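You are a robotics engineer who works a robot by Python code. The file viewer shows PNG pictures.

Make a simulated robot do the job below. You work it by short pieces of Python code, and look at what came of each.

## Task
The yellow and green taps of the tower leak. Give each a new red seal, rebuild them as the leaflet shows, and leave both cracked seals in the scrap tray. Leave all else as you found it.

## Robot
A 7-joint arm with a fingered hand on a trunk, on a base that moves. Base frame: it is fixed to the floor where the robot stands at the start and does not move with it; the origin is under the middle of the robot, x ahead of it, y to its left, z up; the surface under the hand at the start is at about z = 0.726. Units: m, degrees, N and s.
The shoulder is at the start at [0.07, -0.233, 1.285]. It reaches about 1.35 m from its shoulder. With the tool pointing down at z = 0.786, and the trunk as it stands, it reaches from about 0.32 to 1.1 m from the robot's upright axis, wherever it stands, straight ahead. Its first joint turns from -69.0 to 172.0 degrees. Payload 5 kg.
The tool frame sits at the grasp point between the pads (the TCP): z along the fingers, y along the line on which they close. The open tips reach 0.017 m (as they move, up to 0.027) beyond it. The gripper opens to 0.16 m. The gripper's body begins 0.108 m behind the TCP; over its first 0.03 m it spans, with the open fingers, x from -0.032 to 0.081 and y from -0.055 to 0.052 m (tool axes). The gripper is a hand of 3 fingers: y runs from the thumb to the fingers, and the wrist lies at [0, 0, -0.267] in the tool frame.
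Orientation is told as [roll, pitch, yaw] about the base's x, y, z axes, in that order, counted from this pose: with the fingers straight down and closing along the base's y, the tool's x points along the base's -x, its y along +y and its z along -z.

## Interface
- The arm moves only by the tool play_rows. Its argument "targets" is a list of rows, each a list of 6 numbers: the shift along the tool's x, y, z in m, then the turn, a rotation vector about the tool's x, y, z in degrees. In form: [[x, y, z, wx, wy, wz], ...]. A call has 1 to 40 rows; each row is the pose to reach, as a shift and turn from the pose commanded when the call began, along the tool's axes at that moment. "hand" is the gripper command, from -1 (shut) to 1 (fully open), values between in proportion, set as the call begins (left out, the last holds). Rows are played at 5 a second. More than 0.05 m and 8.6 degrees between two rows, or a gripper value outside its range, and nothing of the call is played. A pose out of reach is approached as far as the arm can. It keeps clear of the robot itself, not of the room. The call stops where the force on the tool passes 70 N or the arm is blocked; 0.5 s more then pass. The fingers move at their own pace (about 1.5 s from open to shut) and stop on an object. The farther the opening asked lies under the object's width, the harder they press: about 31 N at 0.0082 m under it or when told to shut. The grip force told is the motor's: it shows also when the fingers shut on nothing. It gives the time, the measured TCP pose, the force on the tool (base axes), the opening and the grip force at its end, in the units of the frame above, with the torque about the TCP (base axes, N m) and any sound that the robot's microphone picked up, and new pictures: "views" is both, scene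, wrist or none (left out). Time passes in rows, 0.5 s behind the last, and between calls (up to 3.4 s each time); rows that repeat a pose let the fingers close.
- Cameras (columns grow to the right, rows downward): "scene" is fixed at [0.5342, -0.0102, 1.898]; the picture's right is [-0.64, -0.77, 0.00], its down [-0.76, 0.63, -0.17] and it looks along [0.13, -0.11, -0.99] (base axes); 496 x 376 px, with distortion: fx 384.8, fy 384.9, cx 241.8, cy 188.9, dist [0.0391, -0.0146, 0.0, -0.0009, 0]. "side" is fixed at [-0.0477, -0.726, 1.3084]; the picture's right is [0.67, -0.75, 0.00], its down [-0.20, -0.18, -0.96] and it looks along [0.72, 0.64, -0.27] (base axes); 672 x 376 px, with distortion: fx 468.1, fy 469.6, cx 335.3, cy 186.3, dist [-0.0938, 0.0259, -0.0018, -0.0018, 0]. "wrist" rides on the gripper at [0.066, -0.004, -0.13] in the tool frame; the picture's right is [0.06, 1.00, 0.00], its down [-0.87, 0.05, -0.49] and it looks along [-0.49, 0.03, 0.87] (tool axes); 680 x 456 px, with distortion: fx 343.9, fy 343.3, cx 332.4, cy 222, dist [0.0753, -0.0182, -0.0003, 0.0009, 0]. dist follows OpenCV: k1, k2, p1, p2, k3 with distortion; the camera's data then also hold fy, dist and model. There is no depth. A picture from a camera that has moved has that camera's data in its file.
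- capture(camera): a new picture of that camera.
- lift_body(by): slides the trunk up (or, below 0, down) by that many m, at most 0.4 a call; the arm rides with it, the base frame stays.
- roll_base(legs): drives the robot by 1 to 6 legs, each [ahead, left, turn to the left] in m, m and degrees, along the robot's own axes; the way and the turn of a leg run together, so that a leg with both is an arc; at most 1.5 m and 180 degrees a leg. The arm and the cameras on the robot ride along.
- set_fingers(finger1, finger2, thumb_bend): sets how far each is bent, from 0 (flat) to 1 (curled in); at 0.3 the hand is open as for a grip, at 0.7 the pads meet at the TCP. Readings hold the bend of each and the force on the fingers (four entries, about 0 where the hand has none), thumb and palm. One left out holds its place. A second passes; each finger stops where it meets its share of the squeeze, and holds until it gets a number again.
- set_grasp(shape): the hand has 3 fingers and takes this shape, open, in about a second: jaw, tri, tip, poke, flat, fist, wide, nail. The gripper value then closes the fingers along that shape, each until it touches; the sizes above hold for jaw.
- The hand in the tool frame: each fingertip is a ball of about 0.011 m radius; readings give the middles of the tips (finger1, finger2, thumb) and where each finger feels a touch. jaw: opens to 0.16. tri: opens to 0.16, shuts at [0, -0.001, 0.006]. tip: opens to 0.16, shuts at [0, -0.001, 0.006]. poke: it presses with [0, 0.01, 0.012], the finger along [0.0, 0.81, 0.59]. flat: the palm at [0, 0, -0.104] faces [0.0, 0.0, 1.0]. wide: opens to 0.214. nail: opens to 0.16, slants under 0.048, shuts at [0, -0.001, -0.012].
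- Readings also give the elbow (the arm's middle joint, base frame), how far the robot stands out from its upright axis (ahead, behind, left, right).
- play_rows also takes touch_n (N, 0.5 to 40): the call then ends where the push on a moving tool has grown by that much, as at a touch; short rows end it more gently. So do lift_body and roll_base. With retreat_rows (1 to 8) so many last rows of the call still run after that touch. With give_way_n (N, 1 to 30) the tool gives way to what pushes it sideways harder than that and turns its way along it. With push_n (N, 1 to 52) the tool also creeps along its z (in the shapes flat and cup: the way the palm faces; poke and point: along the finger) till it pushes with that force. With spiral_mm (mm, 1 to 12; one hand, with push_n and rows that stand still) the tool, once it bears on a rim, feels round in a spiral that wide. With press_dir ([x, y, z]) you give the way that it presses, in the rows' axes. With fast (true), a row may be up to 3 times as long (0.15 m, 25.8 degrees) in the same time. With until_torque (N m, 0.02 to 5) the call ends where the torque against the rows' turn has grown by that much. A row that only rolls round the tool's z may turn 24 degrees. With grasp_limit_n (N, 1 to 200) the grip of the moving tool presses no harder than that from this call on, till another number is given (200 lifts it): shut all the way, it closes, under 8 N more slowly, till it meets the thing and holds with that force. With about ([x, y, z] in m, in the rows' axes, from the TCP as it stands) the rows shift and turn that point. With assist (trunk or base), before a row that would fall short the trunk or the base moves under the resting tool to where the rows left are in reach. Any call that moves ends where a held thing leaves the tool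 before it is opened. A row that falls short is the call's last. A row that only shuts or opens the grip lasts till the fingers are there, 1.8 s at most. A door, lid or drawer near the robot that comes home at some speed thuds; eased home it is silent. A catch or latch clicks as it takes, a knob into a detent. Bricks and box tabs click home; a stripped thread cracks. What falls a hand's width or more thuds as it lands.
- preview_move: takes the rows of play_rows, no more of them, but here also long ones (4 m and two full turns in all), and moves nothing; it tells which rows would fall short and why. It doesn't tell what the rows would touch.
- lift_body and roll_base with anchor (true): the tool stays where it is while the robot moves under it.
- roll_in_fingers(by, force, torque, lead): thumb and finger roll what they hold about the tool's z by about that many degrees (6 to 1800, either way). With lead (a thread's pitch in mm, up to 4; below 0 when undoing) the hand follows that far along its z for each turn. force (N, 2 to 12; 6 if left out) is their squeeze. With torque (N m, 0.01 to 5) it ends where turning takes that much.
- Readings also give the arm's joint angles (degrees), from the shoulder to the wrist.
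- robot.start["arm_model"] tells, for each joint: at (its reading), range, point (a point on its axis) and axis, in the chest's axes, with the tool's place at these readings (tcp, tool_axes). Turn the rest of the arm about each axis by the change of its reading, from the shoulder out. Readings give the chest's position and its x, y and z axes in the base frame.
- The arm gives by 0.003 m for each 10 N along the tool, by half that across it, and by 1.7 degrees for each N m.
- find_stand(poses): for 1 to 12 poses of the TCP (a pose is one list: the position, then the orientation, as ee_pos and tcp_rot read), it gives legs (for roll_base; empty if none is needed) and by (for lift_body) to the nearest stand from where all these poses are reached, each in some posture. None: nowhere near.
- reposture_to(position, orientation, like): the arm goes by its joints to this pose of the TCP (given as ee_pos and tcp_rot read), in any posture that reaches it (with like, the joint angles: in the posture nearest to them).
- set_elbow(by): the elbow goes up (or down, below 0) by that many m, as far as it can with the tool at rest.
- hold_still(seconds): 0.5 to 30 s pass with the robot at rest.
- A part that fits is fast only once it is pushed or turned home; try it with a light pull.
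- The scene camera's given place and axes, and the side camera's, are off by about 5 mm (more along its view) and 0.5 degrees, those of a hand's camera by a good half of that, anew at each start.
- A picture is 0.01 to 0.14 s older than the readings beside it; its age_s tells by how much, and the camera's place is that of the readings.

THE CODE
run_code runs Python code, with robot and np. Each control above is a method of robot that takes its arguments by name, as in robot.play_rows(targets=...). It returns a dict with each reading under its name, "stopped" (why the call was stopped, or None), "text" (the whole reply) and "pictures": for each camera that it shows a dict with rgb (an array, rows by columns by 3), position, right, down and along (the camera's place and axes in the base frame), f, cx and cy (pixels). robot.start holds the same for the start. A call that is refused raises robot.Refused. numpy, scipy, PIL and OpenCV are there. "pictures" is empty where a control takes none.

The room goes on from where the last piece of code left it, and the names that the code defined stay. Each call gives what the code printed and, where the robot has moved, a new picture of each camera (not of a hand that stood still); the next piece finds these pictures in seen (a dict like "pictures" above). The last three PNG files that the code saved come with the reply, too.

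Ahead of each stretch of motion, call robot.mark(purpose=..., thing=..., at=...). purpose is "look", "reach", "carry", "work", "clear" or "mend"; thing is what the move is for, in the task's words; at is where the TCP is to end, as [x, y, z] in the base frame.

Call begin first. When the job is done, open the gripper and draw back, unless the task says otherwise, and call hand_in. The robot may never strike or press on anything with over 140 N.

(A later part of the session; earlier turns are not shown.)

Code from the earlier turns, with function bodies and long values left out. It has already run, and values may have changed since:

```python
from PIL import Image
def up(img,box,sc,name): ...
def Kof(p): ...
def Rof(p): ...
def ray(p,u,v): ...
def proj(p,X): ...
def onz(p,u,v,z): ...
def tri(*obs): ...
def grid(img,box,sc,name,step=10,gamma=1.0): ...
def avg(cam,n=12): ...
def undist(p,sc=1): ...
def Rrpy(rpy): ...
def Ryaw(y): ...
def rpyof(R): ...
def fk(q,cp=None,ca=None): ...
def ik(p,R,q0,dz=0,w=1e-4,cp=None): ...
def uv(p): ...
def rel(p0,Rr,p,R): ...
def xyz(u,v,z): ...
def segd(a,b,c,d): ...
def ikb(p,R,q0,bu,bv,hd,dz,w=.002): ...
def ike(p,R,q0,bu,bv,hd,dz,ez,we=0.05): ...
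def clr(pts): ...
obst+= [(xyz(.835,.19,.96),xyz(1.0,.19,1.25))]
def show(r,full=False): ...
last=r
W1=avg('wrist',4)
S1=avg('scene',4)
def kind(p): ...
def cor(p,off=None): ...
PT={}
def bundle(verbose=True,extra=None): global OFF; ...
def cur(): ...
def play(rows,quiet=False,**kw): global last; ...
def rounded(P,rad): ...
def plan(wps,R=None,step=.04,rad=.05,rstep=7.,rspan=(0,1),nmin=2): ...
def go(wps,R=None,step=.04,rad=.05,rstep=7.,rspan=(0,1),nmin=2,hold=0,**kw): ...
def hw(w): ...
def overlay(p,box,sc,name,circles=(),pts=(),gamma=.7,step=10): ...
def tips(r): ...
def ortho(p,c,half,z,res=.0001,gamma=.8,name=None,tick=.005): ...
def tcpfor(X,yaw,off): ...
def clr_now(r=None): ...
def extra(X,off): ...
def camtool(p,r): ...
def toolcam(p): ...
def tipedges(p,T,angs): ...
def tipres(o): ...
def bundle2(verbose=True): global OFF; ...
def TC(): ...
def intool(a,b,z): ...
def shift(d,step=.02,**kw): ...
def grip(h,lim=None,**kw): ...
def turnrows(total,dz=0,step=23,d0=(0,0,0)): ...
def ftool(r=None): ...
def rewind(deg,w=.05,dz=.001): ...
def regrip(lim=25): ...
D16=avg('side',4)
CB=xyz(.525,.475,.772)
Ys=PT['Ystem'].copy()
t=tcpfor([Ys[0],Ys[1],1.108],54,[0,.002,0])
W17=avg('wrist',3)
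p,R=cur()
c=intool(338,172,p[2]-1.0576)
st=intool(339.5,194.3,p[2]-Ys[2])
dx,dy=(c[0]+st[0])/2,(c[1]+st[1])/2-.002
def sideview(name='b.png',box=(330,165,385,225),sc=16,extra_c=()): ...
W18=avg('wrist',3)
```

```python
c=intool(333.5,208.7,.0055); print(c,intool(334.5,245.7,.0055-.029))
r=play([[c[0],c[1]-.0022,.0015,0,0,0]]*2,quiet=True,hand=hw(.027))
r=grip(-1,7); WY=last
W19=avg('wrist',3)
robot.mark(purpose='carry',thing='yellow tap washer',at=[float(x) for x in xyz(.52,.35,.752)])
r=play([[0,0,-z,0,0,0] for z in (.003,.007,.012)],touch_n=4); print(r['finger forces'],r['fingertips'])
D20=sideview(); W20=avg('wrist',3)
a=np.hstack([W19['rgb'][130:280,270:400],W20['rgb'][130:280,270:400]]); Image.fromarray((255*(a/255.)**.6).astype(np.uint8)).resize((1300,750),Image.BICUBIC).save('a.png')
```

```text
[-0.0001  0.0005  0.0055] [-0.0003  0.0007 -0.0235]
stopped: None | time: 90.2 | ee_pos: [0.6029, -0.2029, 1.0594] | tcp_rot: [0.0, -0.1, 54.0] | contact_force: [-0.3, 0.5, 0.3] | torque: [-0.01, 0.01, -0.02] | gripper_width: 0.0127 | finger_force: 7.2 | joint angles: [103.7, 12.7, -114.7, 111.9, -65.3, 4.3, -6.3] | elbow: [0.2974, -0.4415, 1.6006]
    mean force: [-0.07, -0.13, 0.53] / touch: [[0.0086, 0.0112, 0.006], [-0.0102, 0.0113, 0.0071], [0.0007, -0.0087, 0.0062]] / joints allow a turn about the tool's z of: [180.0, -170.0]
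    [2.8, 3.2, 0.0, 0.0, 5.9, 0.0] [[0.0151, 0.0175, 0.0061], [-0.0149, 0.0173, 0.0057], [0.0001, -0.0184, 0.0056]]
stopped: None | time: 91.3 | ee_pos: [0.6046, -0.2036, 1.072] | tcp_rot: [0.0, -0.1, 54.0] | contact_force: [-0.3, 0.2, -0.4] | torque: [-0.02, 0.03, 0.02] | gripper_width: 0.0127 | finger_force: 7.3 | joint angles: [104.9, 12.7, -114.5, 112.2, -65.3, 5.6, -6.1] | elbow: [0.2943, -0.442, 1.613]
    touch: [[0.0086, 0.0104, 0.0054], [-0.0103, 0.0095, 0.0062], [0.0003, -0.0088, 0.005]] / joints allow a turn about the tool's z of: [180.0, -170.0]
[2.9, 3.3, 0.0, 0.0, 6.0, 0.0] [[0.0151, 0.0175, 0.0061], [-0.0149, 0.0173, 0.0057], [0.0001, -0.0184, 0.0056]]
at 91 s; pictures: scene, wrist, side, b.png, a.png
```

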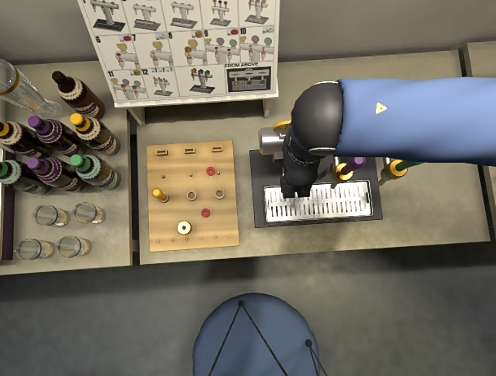

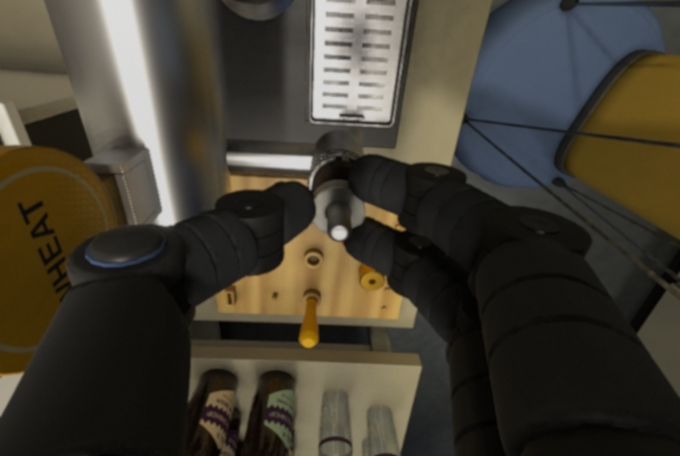

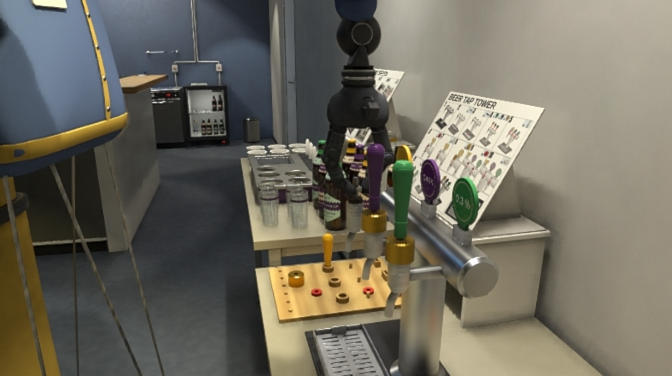

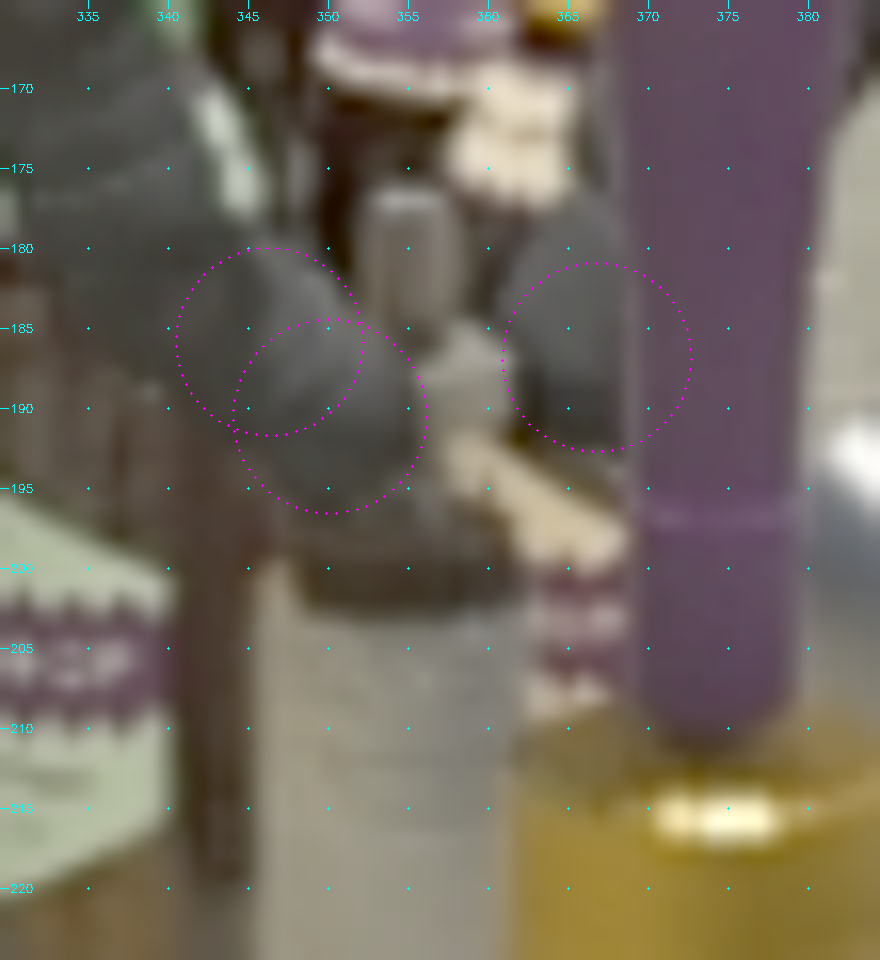

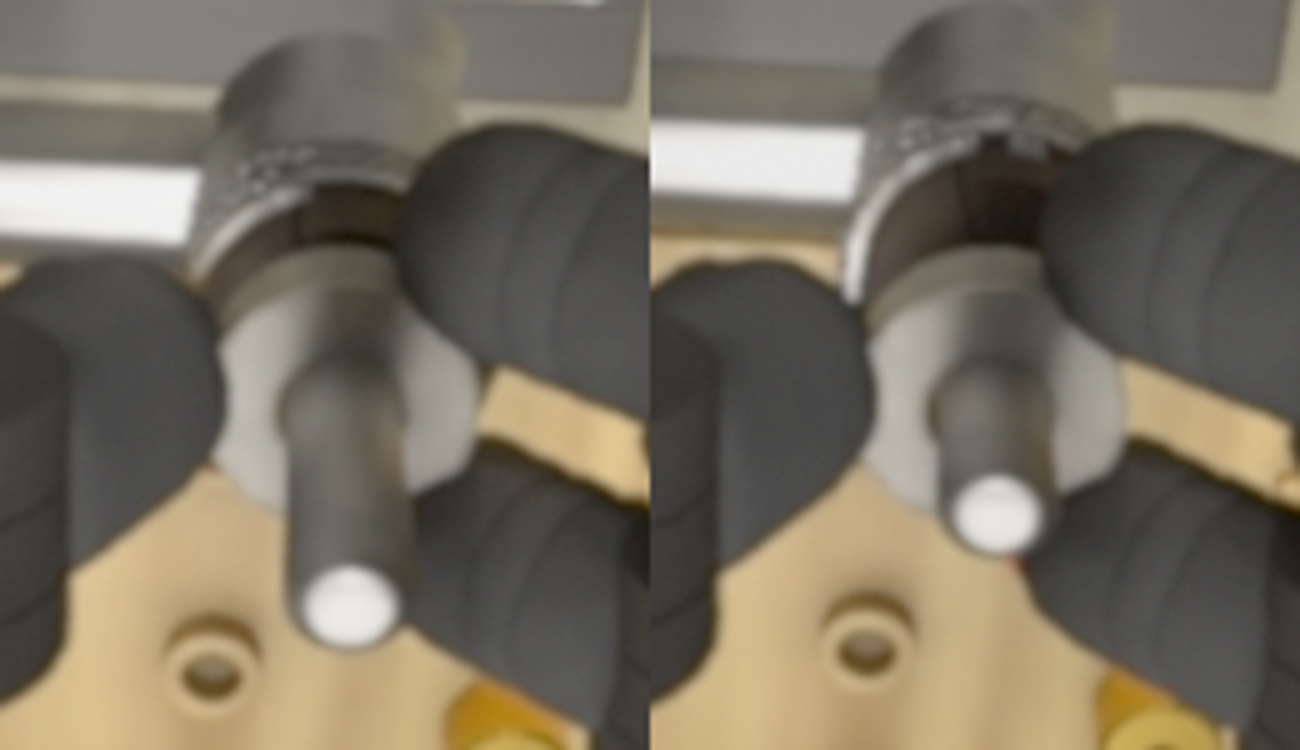

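```python
r=play([[0,.0008,-z,0,0,0] for z in (.005,.010,.015,.020,.025,.030,.035)],touch_n=4,quiet=True); show(r)
if r['stopped'] is None:
    W21=avg('wrist',2)
    WB=xyz(.54,.358,.765)
    r=go([xyz(.56,.345,1.125),xyz(.54,.358,.93),WB],54,rad=.08,step=.045); print(clr_now(),r['finger forces'])
    W22=avg('wrist',2)
    a=np.hstack([W21['rgb'][130:280,270:400],W22['rgb'][130:280,270:400]]); Image.fromarray((255*(a/255.)**.6).astype(np.uint8)).resize((1300,750),Image.BICUBIC).save('a.png')
```

```text
stopped: None | time: 93.9 | ee_pos: [0.6029, -0.2025, 1.1076] | tcp_rot: [0.0, -0.1, 54.0] | contact_force: [0.1, -0.5, 0.3] | torque: [-0.02, 0.03, 0.03] | gripper_width: 0.0127 | finger_force: 6.5 | joint angles: [107.2, 13.5, -112.5, 113.2, -66.9, 8.1, -5.5] | elbow: [0.2853, -0.4384, 1.6297]
    touch: [[0.0094, 0.0116, 0.0056], [-0.0109, 0.0102, 0.0065], [-0.0002, -0.0079, 0.0052]] / joints allow a turn about the tool's z of: [180.0, -170.0]
stopped: None | time: 97.0 | ee_pos: [0.6453, -0.025, 0.7655] | tcp_rot: [0.0, 0.0, 54.0] | contact_force: [-0.6, -0.1, 0.1] | torque: [0.02, 0.0, -0.04] | gripper_width: 0.013 | finger_force: 6.9 | joint angles: [79.5, -6.8, -124.4, 93.5, -57.6, -12.6, -3.7] | elbow: [0.4398, -0.3176, 1.3584]
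    touch: [[0.0083, 0.0109, 0.0058], [-0.0103, 0.0107, 0.0065], [-0.0017, -0.0079, 0.0047]] / joints allow a turn about the tool's z of: [190.0, -180.0]
(0.133, array([0.545, 0.005, 1.358]), array([0.556, 0.362, 1.126])) [2.8, 4.4, 0.0, 0.1, 6.6, 0.0]
at 97 s; pictures: scene, wrist, side, a.png
```

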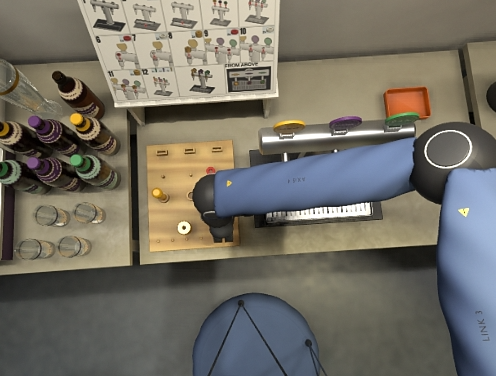

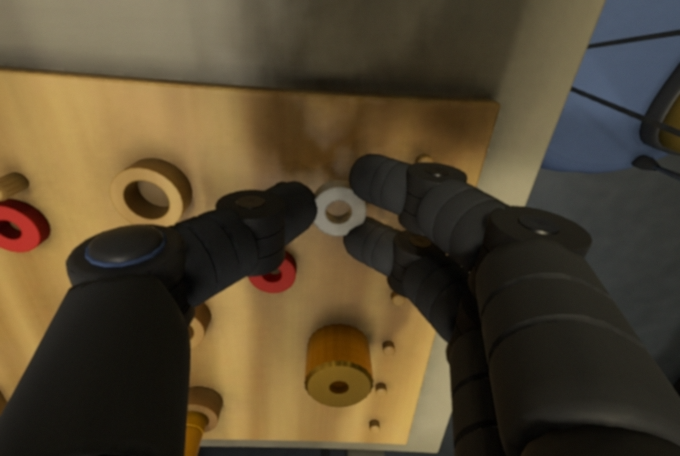

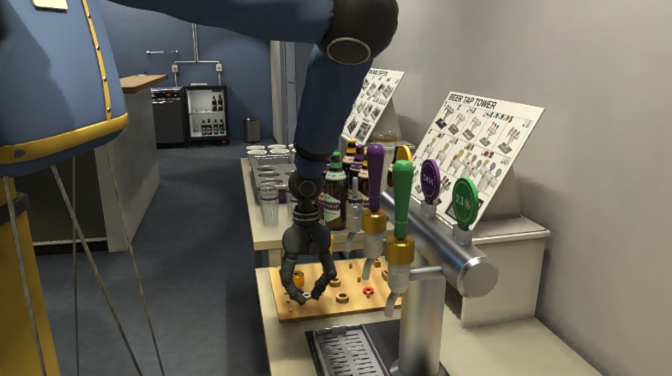

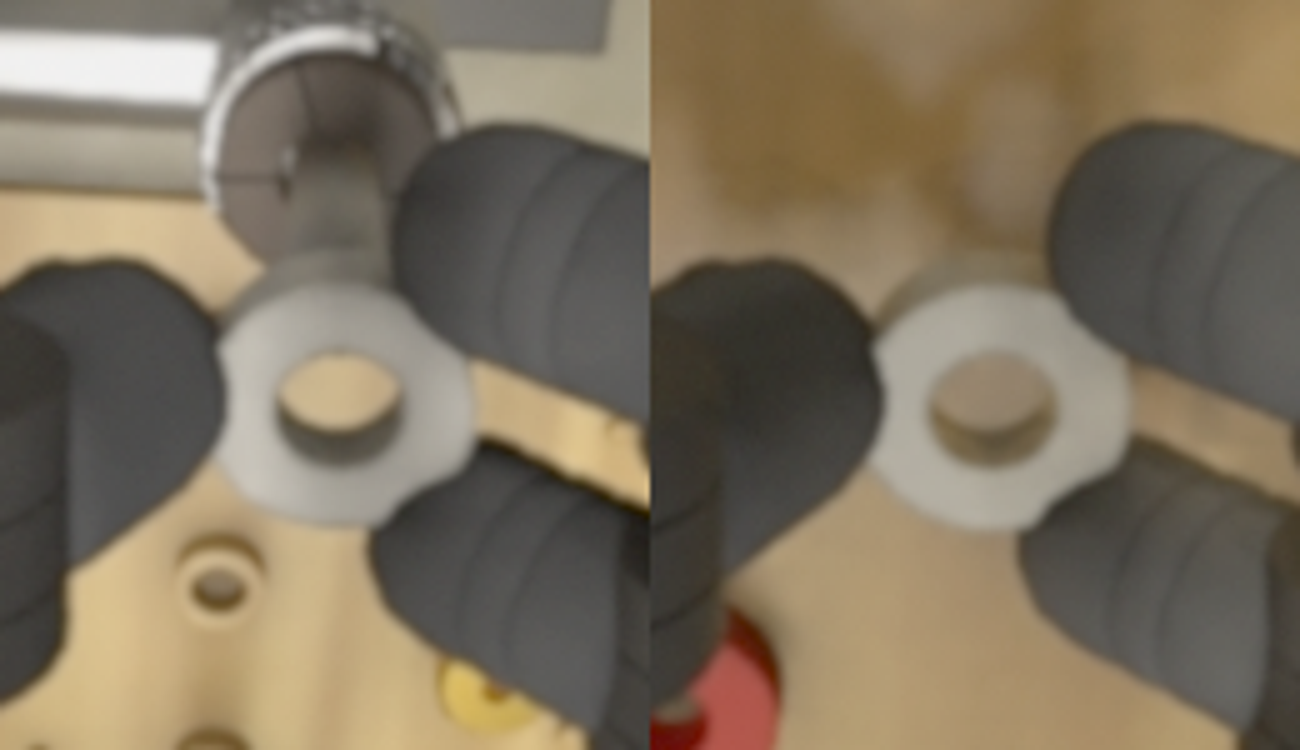

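```python
r=play([[0,0,z,0,0,0] for z in (.005,.010,.014,.018)],touch_n=2.5); print(clr_now(),r['finger forces'])
WYB=last
robot.mark(purpose='clear',thing='yellow tap washer',at=[0.645,-0.025,0.80])
r=play([[0,0,-.0005,0,0,0]]*2,hand=hw(.034)); print(clr_now())
W23=avg('wrist',2); grid(W23['rgb'],(260,140,410,290),6,'a.png',10,.6)
```

```text
stopped: stopped in row 4: the force on the tool changed by as much as was asked; the commanded pose now lies on the row's line, as far along as the tool got | time: 98.5 | ee_pos: [0.6463, -0.0268, 0.7507] | tcp_rot: [0.0, -0.1, 54.0] | contact_force: [-1.2, -1.3, 0.3] | torque: [0.04, 0.03, 0.01] | gripper_width: 0.0134 | finger_force: 7.3 | joint angles: [78.3, -6.9, -125.0, 92.0, -56.9, -12.9, -4.8] | elbow: [0.4384, -0.315, 1.3474]
    touch: [[0.0089, 0.0112, 0.0063], [-0.0116, 0.0111, 0.008], [-0.0011, -0.0084, 0.0047]] / joints allow a turn about the tool's z of: [190.0, -180.0]
(0.122, array([0.543, 0.007, 1.346]), array([0.558, 0.361, 1.11 ])) [2.8, 5.1, 0.0, 0.0, 6.5, 0.0]
stopped: None | time: 100.9 | ee_pos: [0.6461, -0.0266, 0.7514] | tcp_rot: [0.0, -0.1, 54.0] | contact_force: [0.4, -0.2, -0.2] | torque: [-0.01, 0.03, 0.03] | gripper_width: 0.035 | finger_force: 0.0 | joint angles: [78.3, -6.9, -125.0, 92.0, -56.9, -12.9, -4.8] | elbow: [0.4384, -0.315, 1.3474]
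    joints allow a turn about the tool's z of: [190.0, -180.0]
(0.122, array([0.542, 0.007, 1.346]), array([0.558, 0.361, 1.11 ]))
at 101 s; pictures: scene, wrist, side, a.png
```

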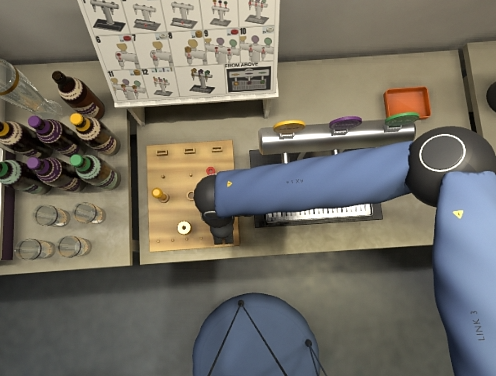

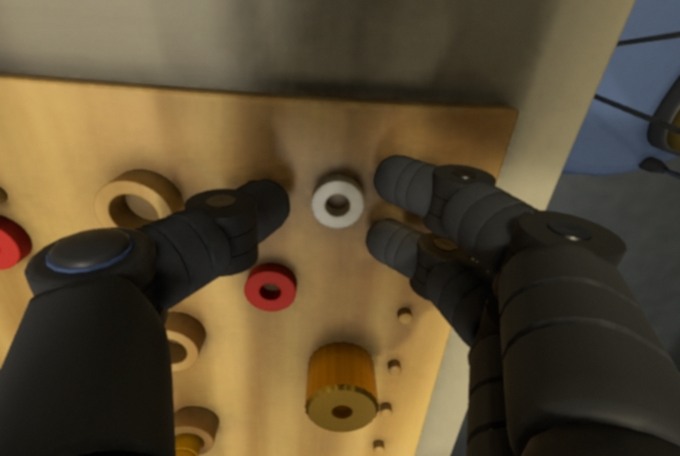

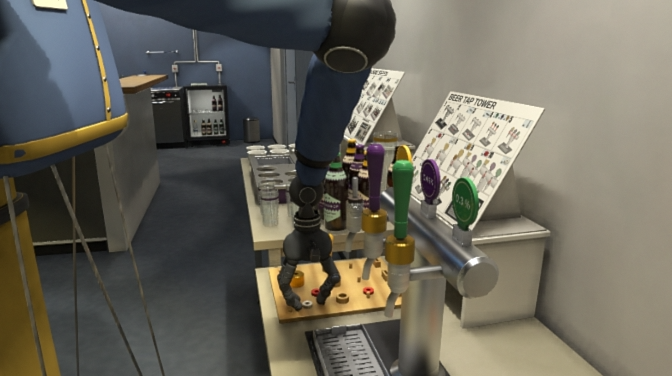

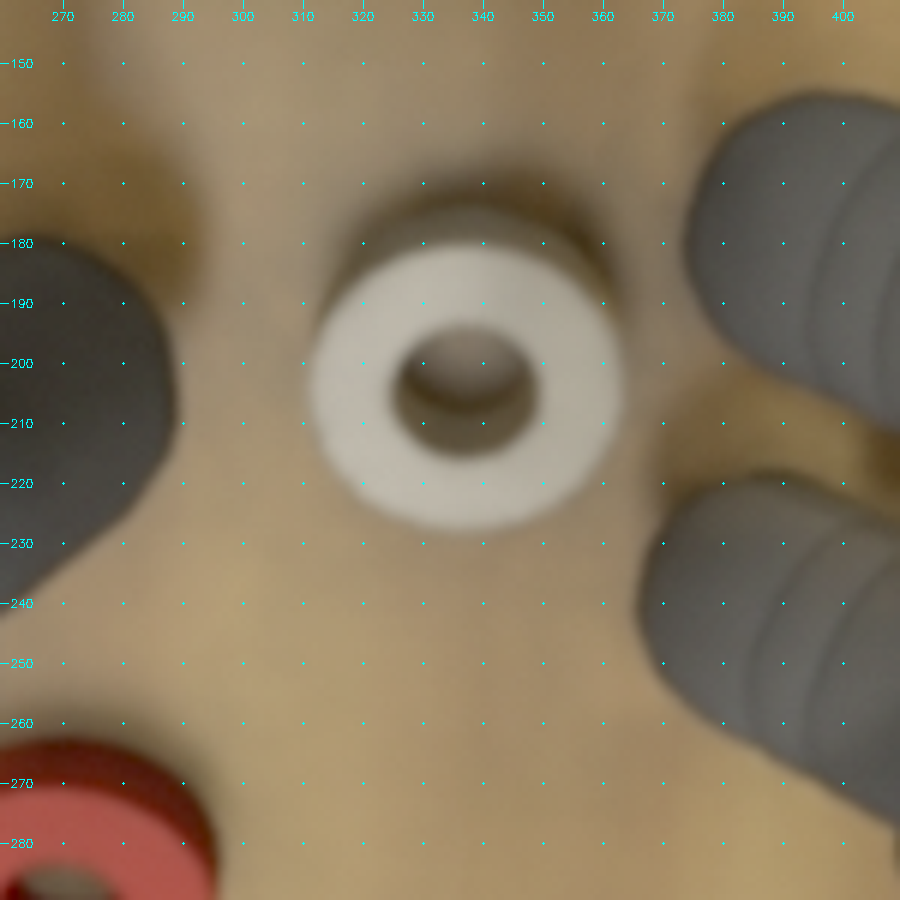

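```python
p,R=cur(); PT['washerY']=p+R@intool(337,204.5,.0095); print(PT['washerY'],uv(PT['washerY']))
t=np.array([0.6025,-0.2022,1.106])
robot.mark(purpose='reach',thing='yellow tap cracked seal',at=[0.6025,-0.2022,1.054])
r=go([p+[0,0,.17],xyz(.56,.345,1.14),t+[0,0,.032],t],54,rad=[.09,.08,.03],step=.045); print(clr_now())
W24=avg('wrist',3); grid(W24['rgb'],(280,110,390,220),9,'a.png',10,.6)
D24=sideview()
```

```text
[ 0.6444 -0.0254  0.7419] [0.5362 0.3582 0.7419]
stopped: None | time: 105.0 | ee_pos: [0.6031, -0.2008, 1.1059] | tcp_rot: [0.0, -0.1, 54.0] | contact_force: [-0.6, 0.1, 0.2] | torque: [-0.03, 0.0, -0.04] | gripper_width: 0.035 | finger_force: 0.0 | joint angles: [106.8, 13.3, -112.3, 113.1, -67.1, 7.9, -5.4] | elbow: [0.2922, -0.4339, 1.627]
    joints allow a turn about the tool's z of: [180.0, -170.0]
(0.323, array([ 0.494, -0.182,  1.626]), array([0.591, 0.201, 1.466]))
at 105 s; pictures: scene, wrist, side, a.png, b.png
```

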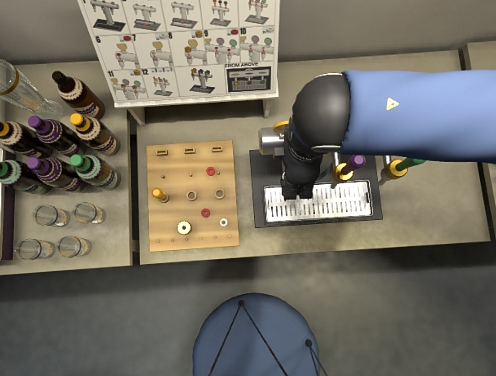

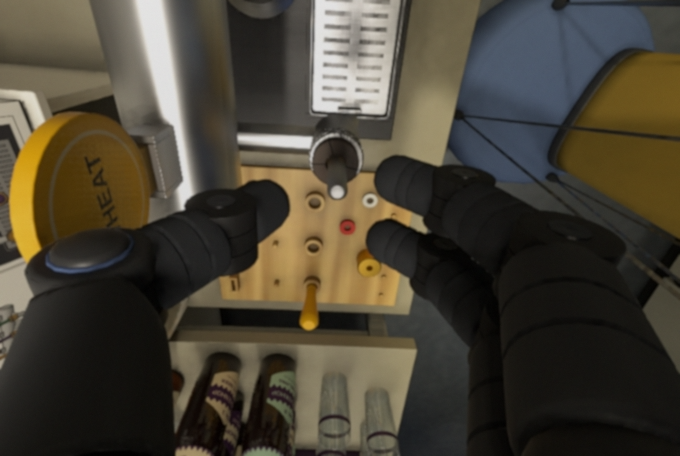

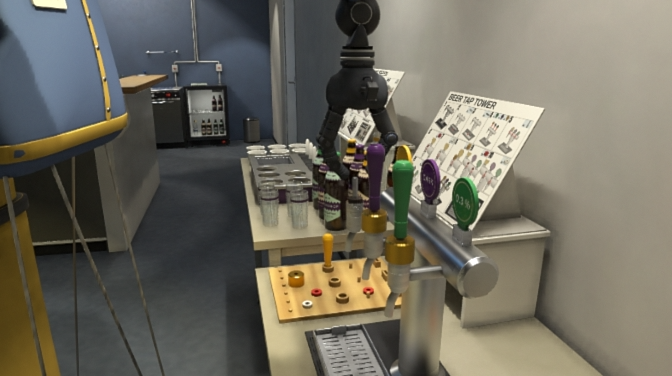

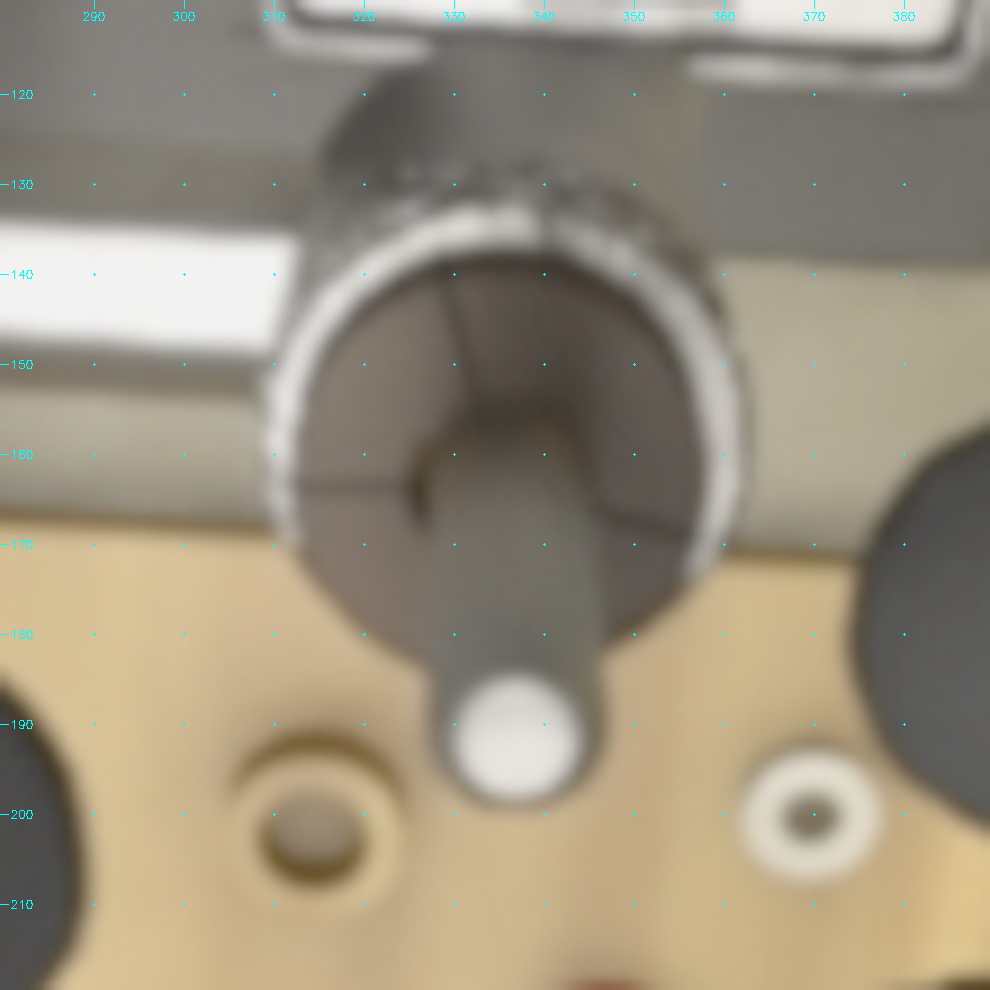

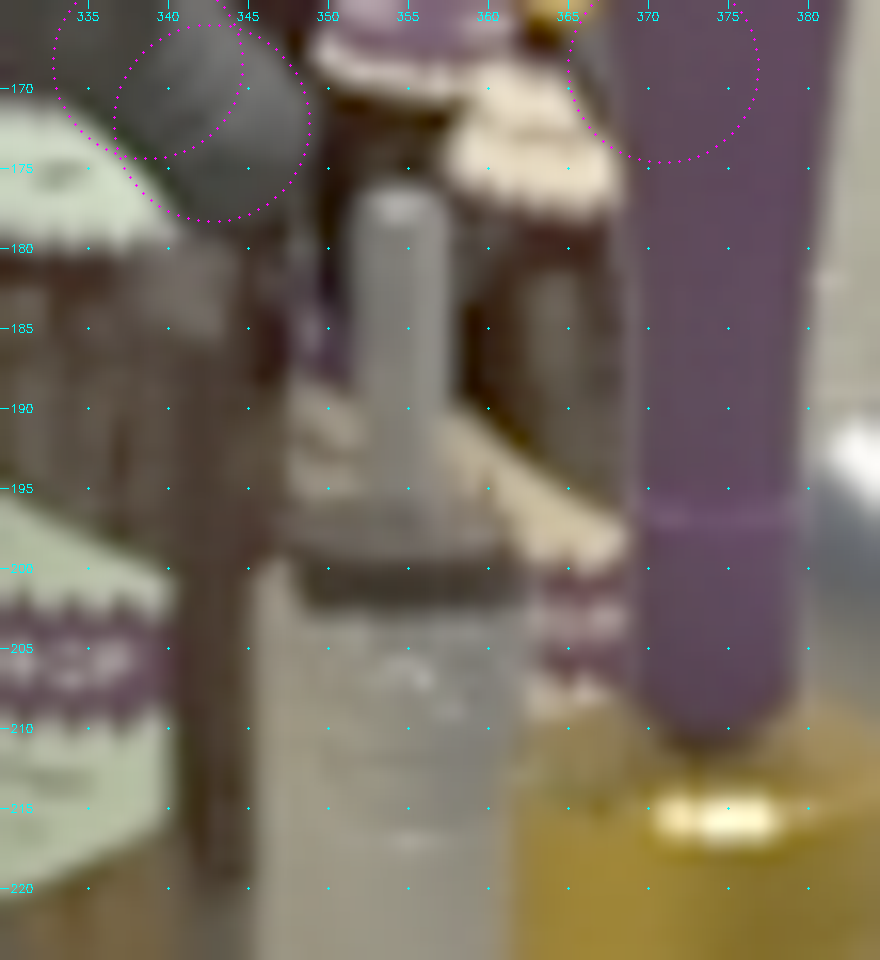

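```python
p,R=cur()
c=intool(335,163.3,p[2]-1.049); st=intool(337,191.4,p[2]-Ys[2]); print(c,st)
dx,dy=(c[0]+st[0])/2,(c[1]+st[1])/2-.0022
r=play([[dx*.6,dy*.6,.008,0,0,0],[dx,dy,.025,0,0,0],[dx,dy,.04,0,0,0],[dx,dy,.048,0,0,0],[dx,dy,.051,0,0,0]],hand=hw(.03))
r=grip(-1,7); SY=last
W25=avg('wrist',3)
robot.mark(purpose='carry',thing='yellow tap cracked seal',at=[0.56,-0.70,0.76])
r=play([[0,0,-z,0,0,0] for z in (.003,.007,.012)],touch_n=4); print(r['finger forces'],r['fingertips'])
D26=sideview(); W26=avg('wrist',3)
a=np.hstack([W25['rgb'][130:280,270:400],W26['rgb'][130:280,270:400]]); Image.fromarray((255*(a/255.)**.6).astype(np.uint8)).resize((1300,750),Image.BICUBIC).save('a.png')
```

```text
[0.0022 0.0015 0.0569] [0.0021 0.0021 0.0192]
stopped: None | time: 106.5 | ee_pos: [0.6036, -0.2033, 1.0535] | tcp_rot: [0.0, -0.1, 54.0] | contact_force: [-0.6, -0.5, -0.9] | torque: [0.0, -0.03, -0.02] | gripper_width: 0.0294 | finger_force: 0.1 | joint angles: [103.3, 12.6, -115.0, 111.6, -65.1, 4.0, -6.6] | elbow: [0.2979, -0.4405, 1.5919]
    joints allow a turn about the tool's z of: [180.0, -170.0]
stopped: None | time: 107.6 | ee_pos: [0.6033, -0.2031, 1.0538] | tcp_rot: [0.1, -0.1, 54.0] | contact_force: [-0.9, 1.9, 0.7] | torque: [0.04, 0.05, -0.02] | gripper_width: 0.0175 | finger_force: 6.9 | joint angles: [103.3, 12.6, -115.0, 111.6, -65.1, 4.1, -6.6] | elbow: [0.2979, -0.4405, 1.5919]
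    mean force: [-0.52, 0.7, 0.53] / touch: [[0.0098, 0.0109, 0.0083], [-0.0111, 0.0146, 0.0081], [0.0001, -0.0096, 0.0042]] / joints allow a turn about the tool's z of: [180.0, -170.0]
    [3.5, 3.2, 0.0, 0.1, 4.9, 0.0] [[0.0143, 0.0176, 0.0065], [-0.0149, 0.0199, 0.0057], [0.0004, -0.0187, 0.004]]
stopped: None | time: 109.1 | ee_pos: [0.6033, -0.204, 1.0645] | tcp_rot: [0.0, -0.1, 54.0] | contact_force: [0.4, -0.3, -0.3] | torque: [-0.03, 0.01, 0.03] | gripper_width: 0.0169 | finger_force: 5.4 | joint angles: [104.1, 13.0, -114.4, 112.0, -65.6, 4.8, -6.5] | elbow: [0.2942, -0.4399, 1.6022]
    touch: [[0.0099, 0.0106, 0.0061], [-0.01, 0.0125, 0.0057], [-0.0005, -0.0104, 0.0054]] / joints allow a turn about the tool's z of: [180.0, -170.0]
[2.2, 2.0, 0.0, 0.0, 3.8, 0.0] [[0.0143, 0.0176, 0.0065], [-0.0149, 0.0199, 0.0057], [0.0001, -0.0195, 0.0052]]
at 109 s; pictures: scene, wrist, side, b.png, a.png
```

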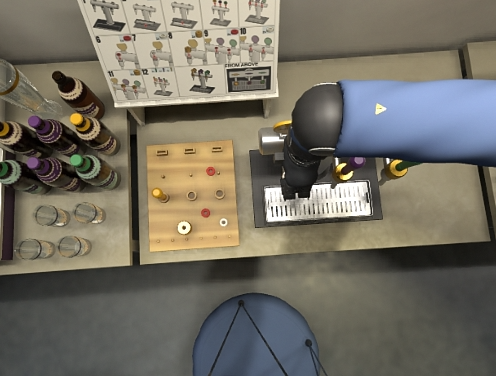

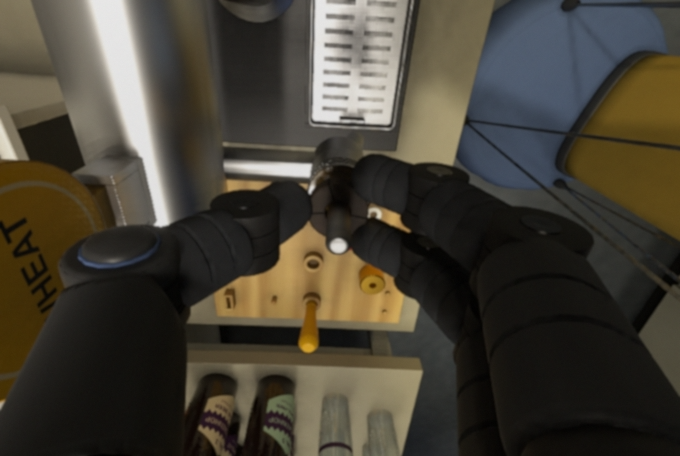

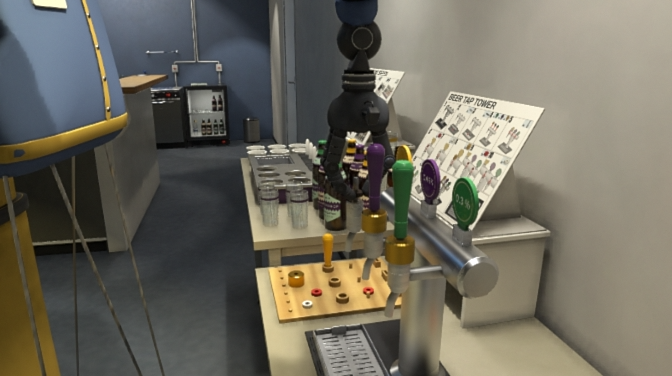

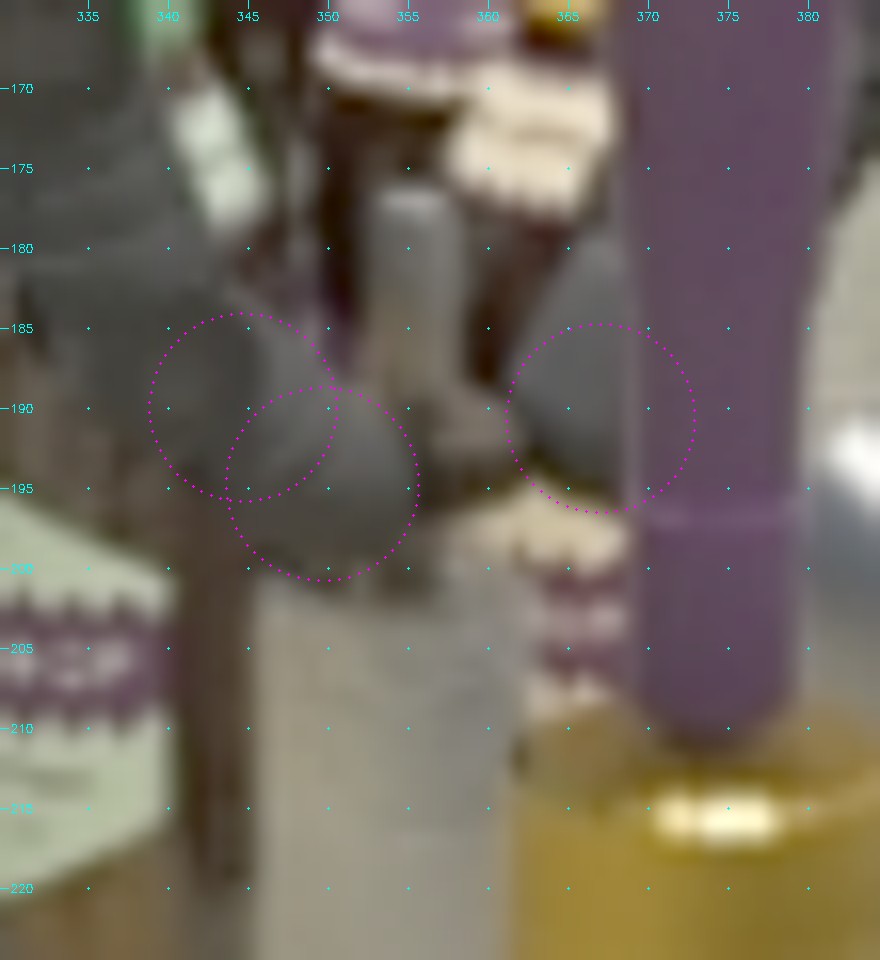

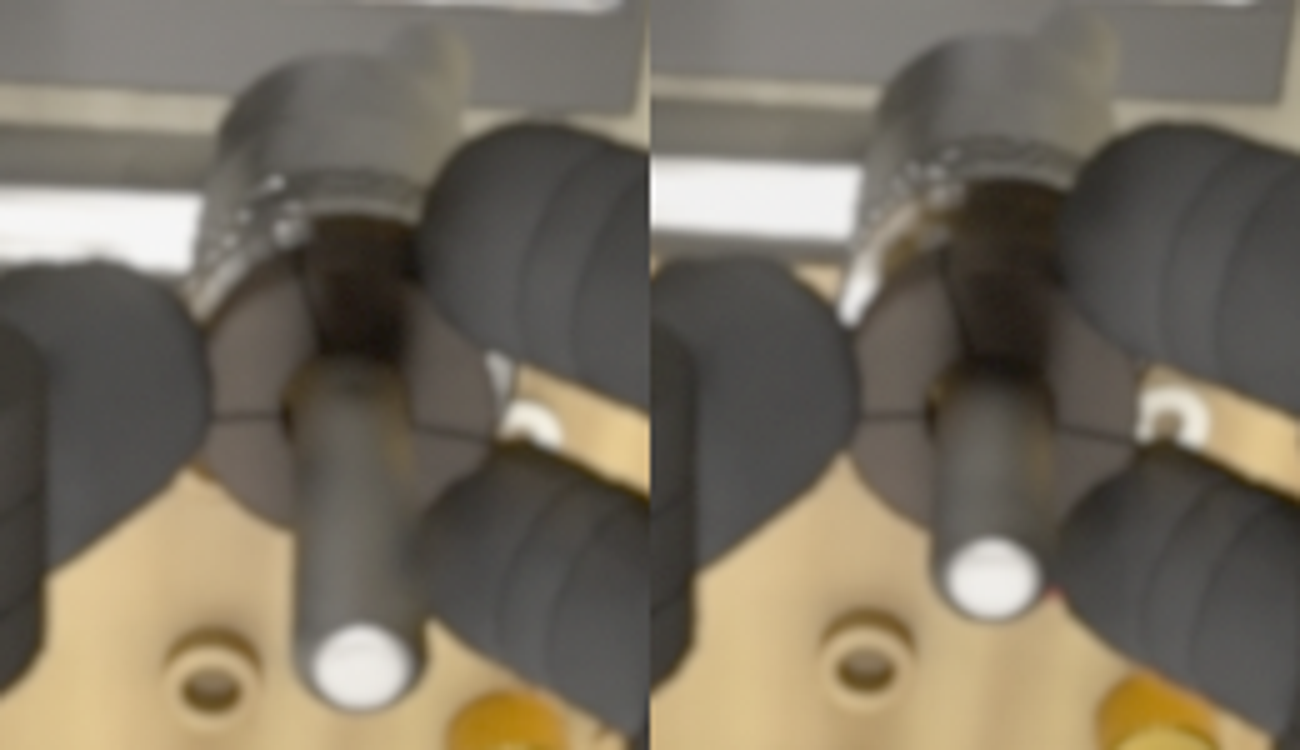

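```python
r=play([[0,.0013,-z,0,0,0] for z in (.005,.010,.015,.020,.025,.030,.035,.040,.045)],touch_n=4); print(r['finger forces'])
for nm,a,b in [('c1',(S1,385.5,88.5),(W1,326,222)),('c2',(S1,427,85.5),(W1,275.5,233)),('c3',(S1,431,117),(W1,268,195))]:
    X,e=tri((cor(a[0]),*a[1:]),(cor(b[0]),*b[1:])); print(nm,uv(X),e)
print('floor',uv(onz(cor(S1),405.5,104.5,.729)),'wall',uv(onz(cor(S1),400,55,.726)),uv(onz(cor(W1),330,262,.726)))
W27=avg('wrist',2); grid(W27['rgb'],(270,110,400,270),6,'a.png',10,.6)
```

```text
stopped: None | time: 111.3 | ee_pos: [0.6004, -0.2034, 1.111] | tcp_rot: [0.0, -0.1, 54.0] | contact_force: [0.2, -1.1, -0.6] | torque: [0.03, 0.0, 0.02] | gripper_width: 0.0168 | finger_force: 4.5 | joint angles: [107.0, 14.0, -111.9, 113.5, -67.5, 8.0, -5.6] | elbow: [0.284, -0.4404, 1.6257]
    touch: [[0.0099, 0.0101, 0.0064], [-0.0104, 0.0132, 0.0057], [-0.0001, -0.0101, 0.0053]] / joints allow a turn about the tool's z of: [180.0, -170.0]
[2.3, 1.9, 0.1, 0.0, 4.0, 0.1]
c1 [ 0.923  -0.176   0.7386] [0.0034, 0.0034]
c2 [ 0.9282 -0.309   0.7389] [0.0006, 0.0006]
c3 [ 0.8149 -0.296   0.7575] [0.0024, 0.0024]
floor [ 0.8731 -0.2384  0.729 ] wall [ 1.0425 -0.2426  0.726 ] [ 1.0541 -0.188   0.726 ]
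at 111 s; pictures: scene, wrist, side, a.png
```

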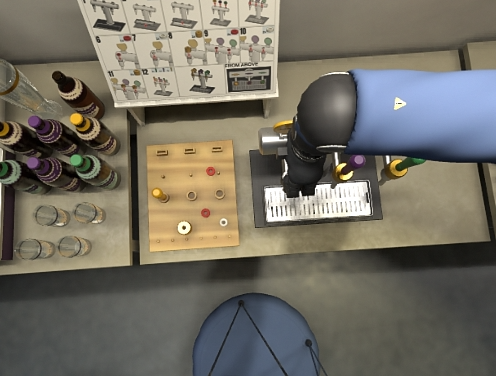

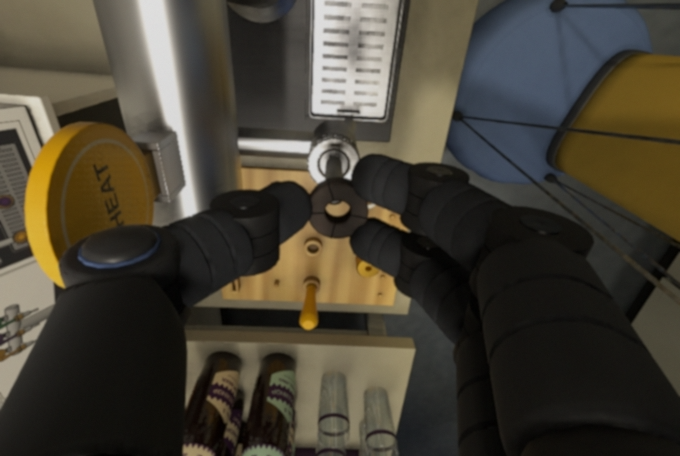

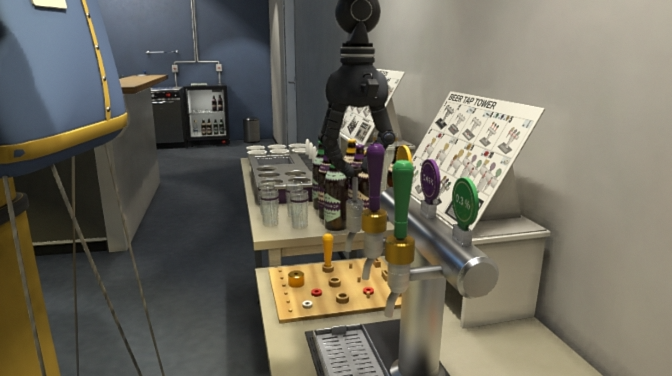

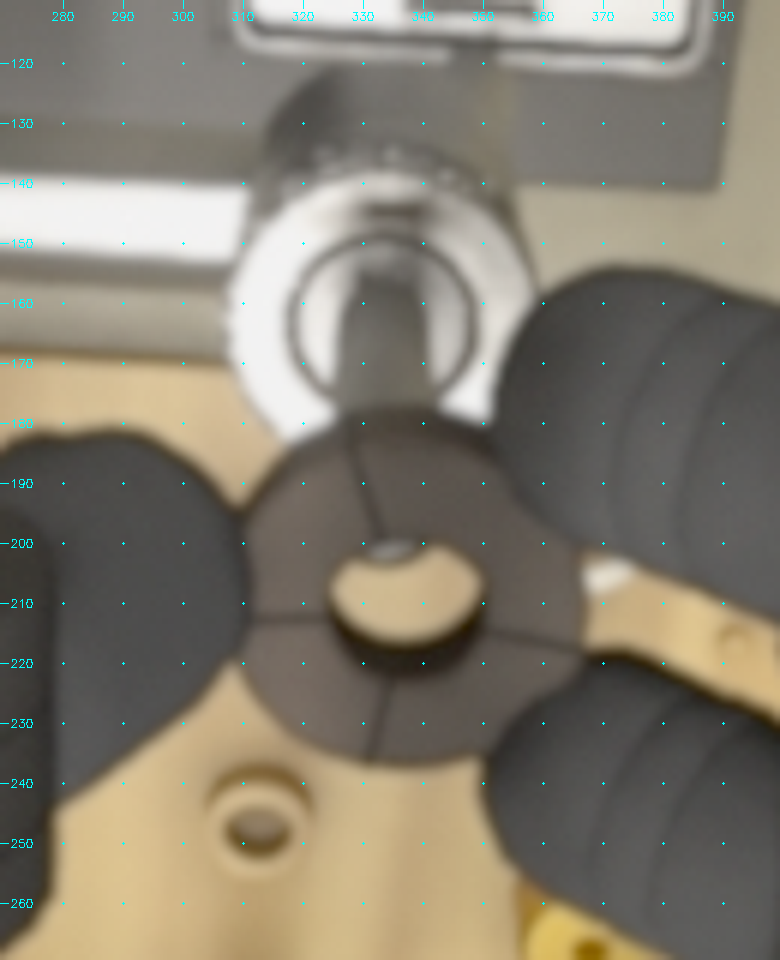

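```python
p,R=cur()
TR=xyz(.868,-.225,.785)
robot.mark(purpose='carry',thing='yellow tap cracked seal',at=[float(TR[0]),float(TR[1]),0.752])
wps=[xyz(.603,.192,1.225),xyz(.80,-.20,1.225),xyz(.868,-.225,1.05),TR]
rows=plan(wps,54,step=.045,rad=[.05,.09,.08])
pv=robot.preview_move(targets=[[float(x) for x in w] for w in rows]); print(len(rows),pv['text'])
```

```text
24 every row is in reach
fingertips at the last pose, as now bent (base frame): [[0.549, -0.696, 0.781], [0.565, -0.67, 0.781], [0.588, -0.706, 0.782]]
at 111 s; pictures: scene, wrist, side
```

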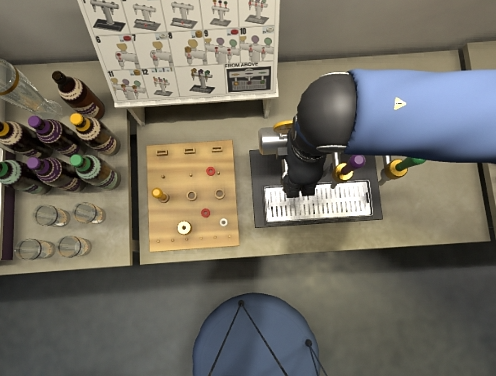

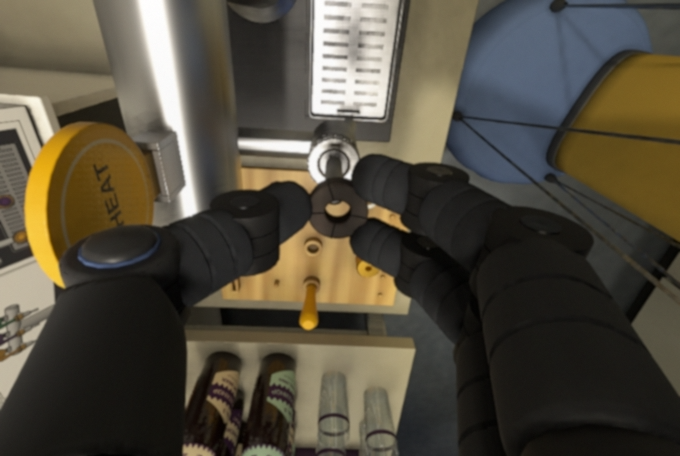

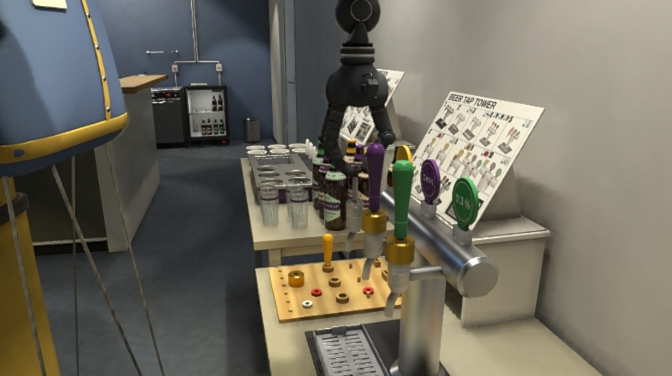

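```python
obst.append((xyz(.605,-.05,1.0),xyz(.605,-.05,1.171)))
r=play(rows); print(clr_now(),r['finger forces'])
```

```text
stopped: None | time: 117.1 | ee_pos: [0.5735, -0.6936, 0.7885] | tcp_rot: [0.2, 0.2, 54.1] | contact_force: [0.5, 0.3, 0.1] | torque: [-0.02, 0.01, 0.02] | gripper_width: 0.0169 | finger_force: 4.9 | joint angles: [80.5, 15.8, -125.8, 42.7, -55.5, 19.6, -67.6] | elbow: [0.2666, -0.4591, 1.3649]
    touch: [[0.0102, 0.011, 0.0062], [-0.0095, 0.0126, 0.0062], [-0.0001, -0.0099, 0.0044]] / joints allow a turn about the tool's z of: [360.0, -120.0]
(0.161, array([ 0.49 , -0.213,  1.364]), array([ 0.857, -0.188,  1.15 ])) [2.5, 2.4, 0.0, 0.0, 4.2, 0.0]
at 117 s; pictures: scene, wrist, side
```

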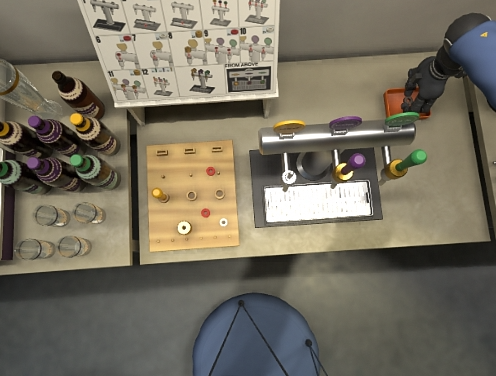

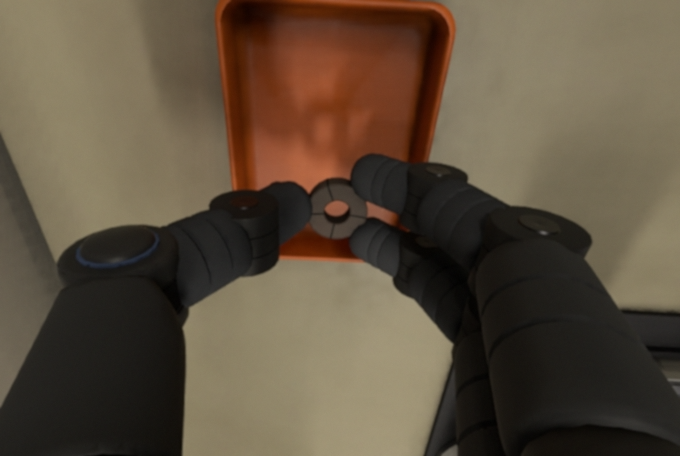

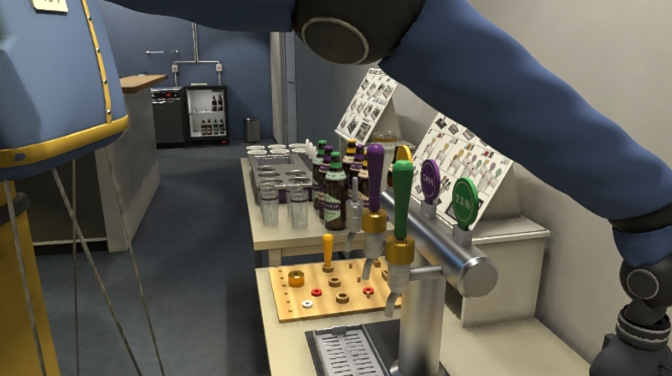

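```python
r=play([[0,-.001,z,0,0,0] for z in (.008,.016,.024,.031,.036)],touch_n=2.5); print(clr_now())
robot.mark(purpose='clear',thing='yellow tap cracked seal',at=[0.573,-0.694,0.85])
r=play([[0]*6],hand=hw(.028))
```

```text
stopped: None | time: 119.0 | ee_pos: [0.5729, -0.6944, 0.7521] | tcp_rot: [0.2, 0.2, 54.1] | contact_force: [0.1, -0.1, 0.4] | torque: [0.01, 0.0, -0.01] | gripper_width: 0.0169 | finger_force: 5.2 | joint angles: [77.1, 13.3, -127.0, 36.3, -53.9, 21.7, -69.1] | elbow: [0.2832, -0.4397, 1.3297]
    touch: [[0.0094, 0.011, 0.0063], [-0.0108, 0.012, 0.006], [0.0001, -0.0092, 0.0051]] / joints allow a turn about the tool's z of: [360.0, -120.0]
(0.135, array([ 0.492, -0.19 ,  1.33 ]), array([ 0.858, -0.188,  1.112]))
stopped: None | time: 120.3 | ee_pos: [0.573, -0.6944, 0.7522] | tcp_rot: [0.2, 0.2, 54.1] | contact_force: [-0.5, 0.0, -0.6] | torque: [0.01, 0.03, 0.0] | gripper_width: 0.0275 | finger_force: 0.1 | joint angles: [77.1, 13.3, -127.0, 36.4, -53.9, 21.7, -69.1] | elbow: [0.2832, -0.4397, 1.3297]
    mean force: [0.08, 0.06, 0.14] / joints allow a turn about the tool's z of: [360.0, -120.0]
at 120 s; pictures: scene, wrist, side
```

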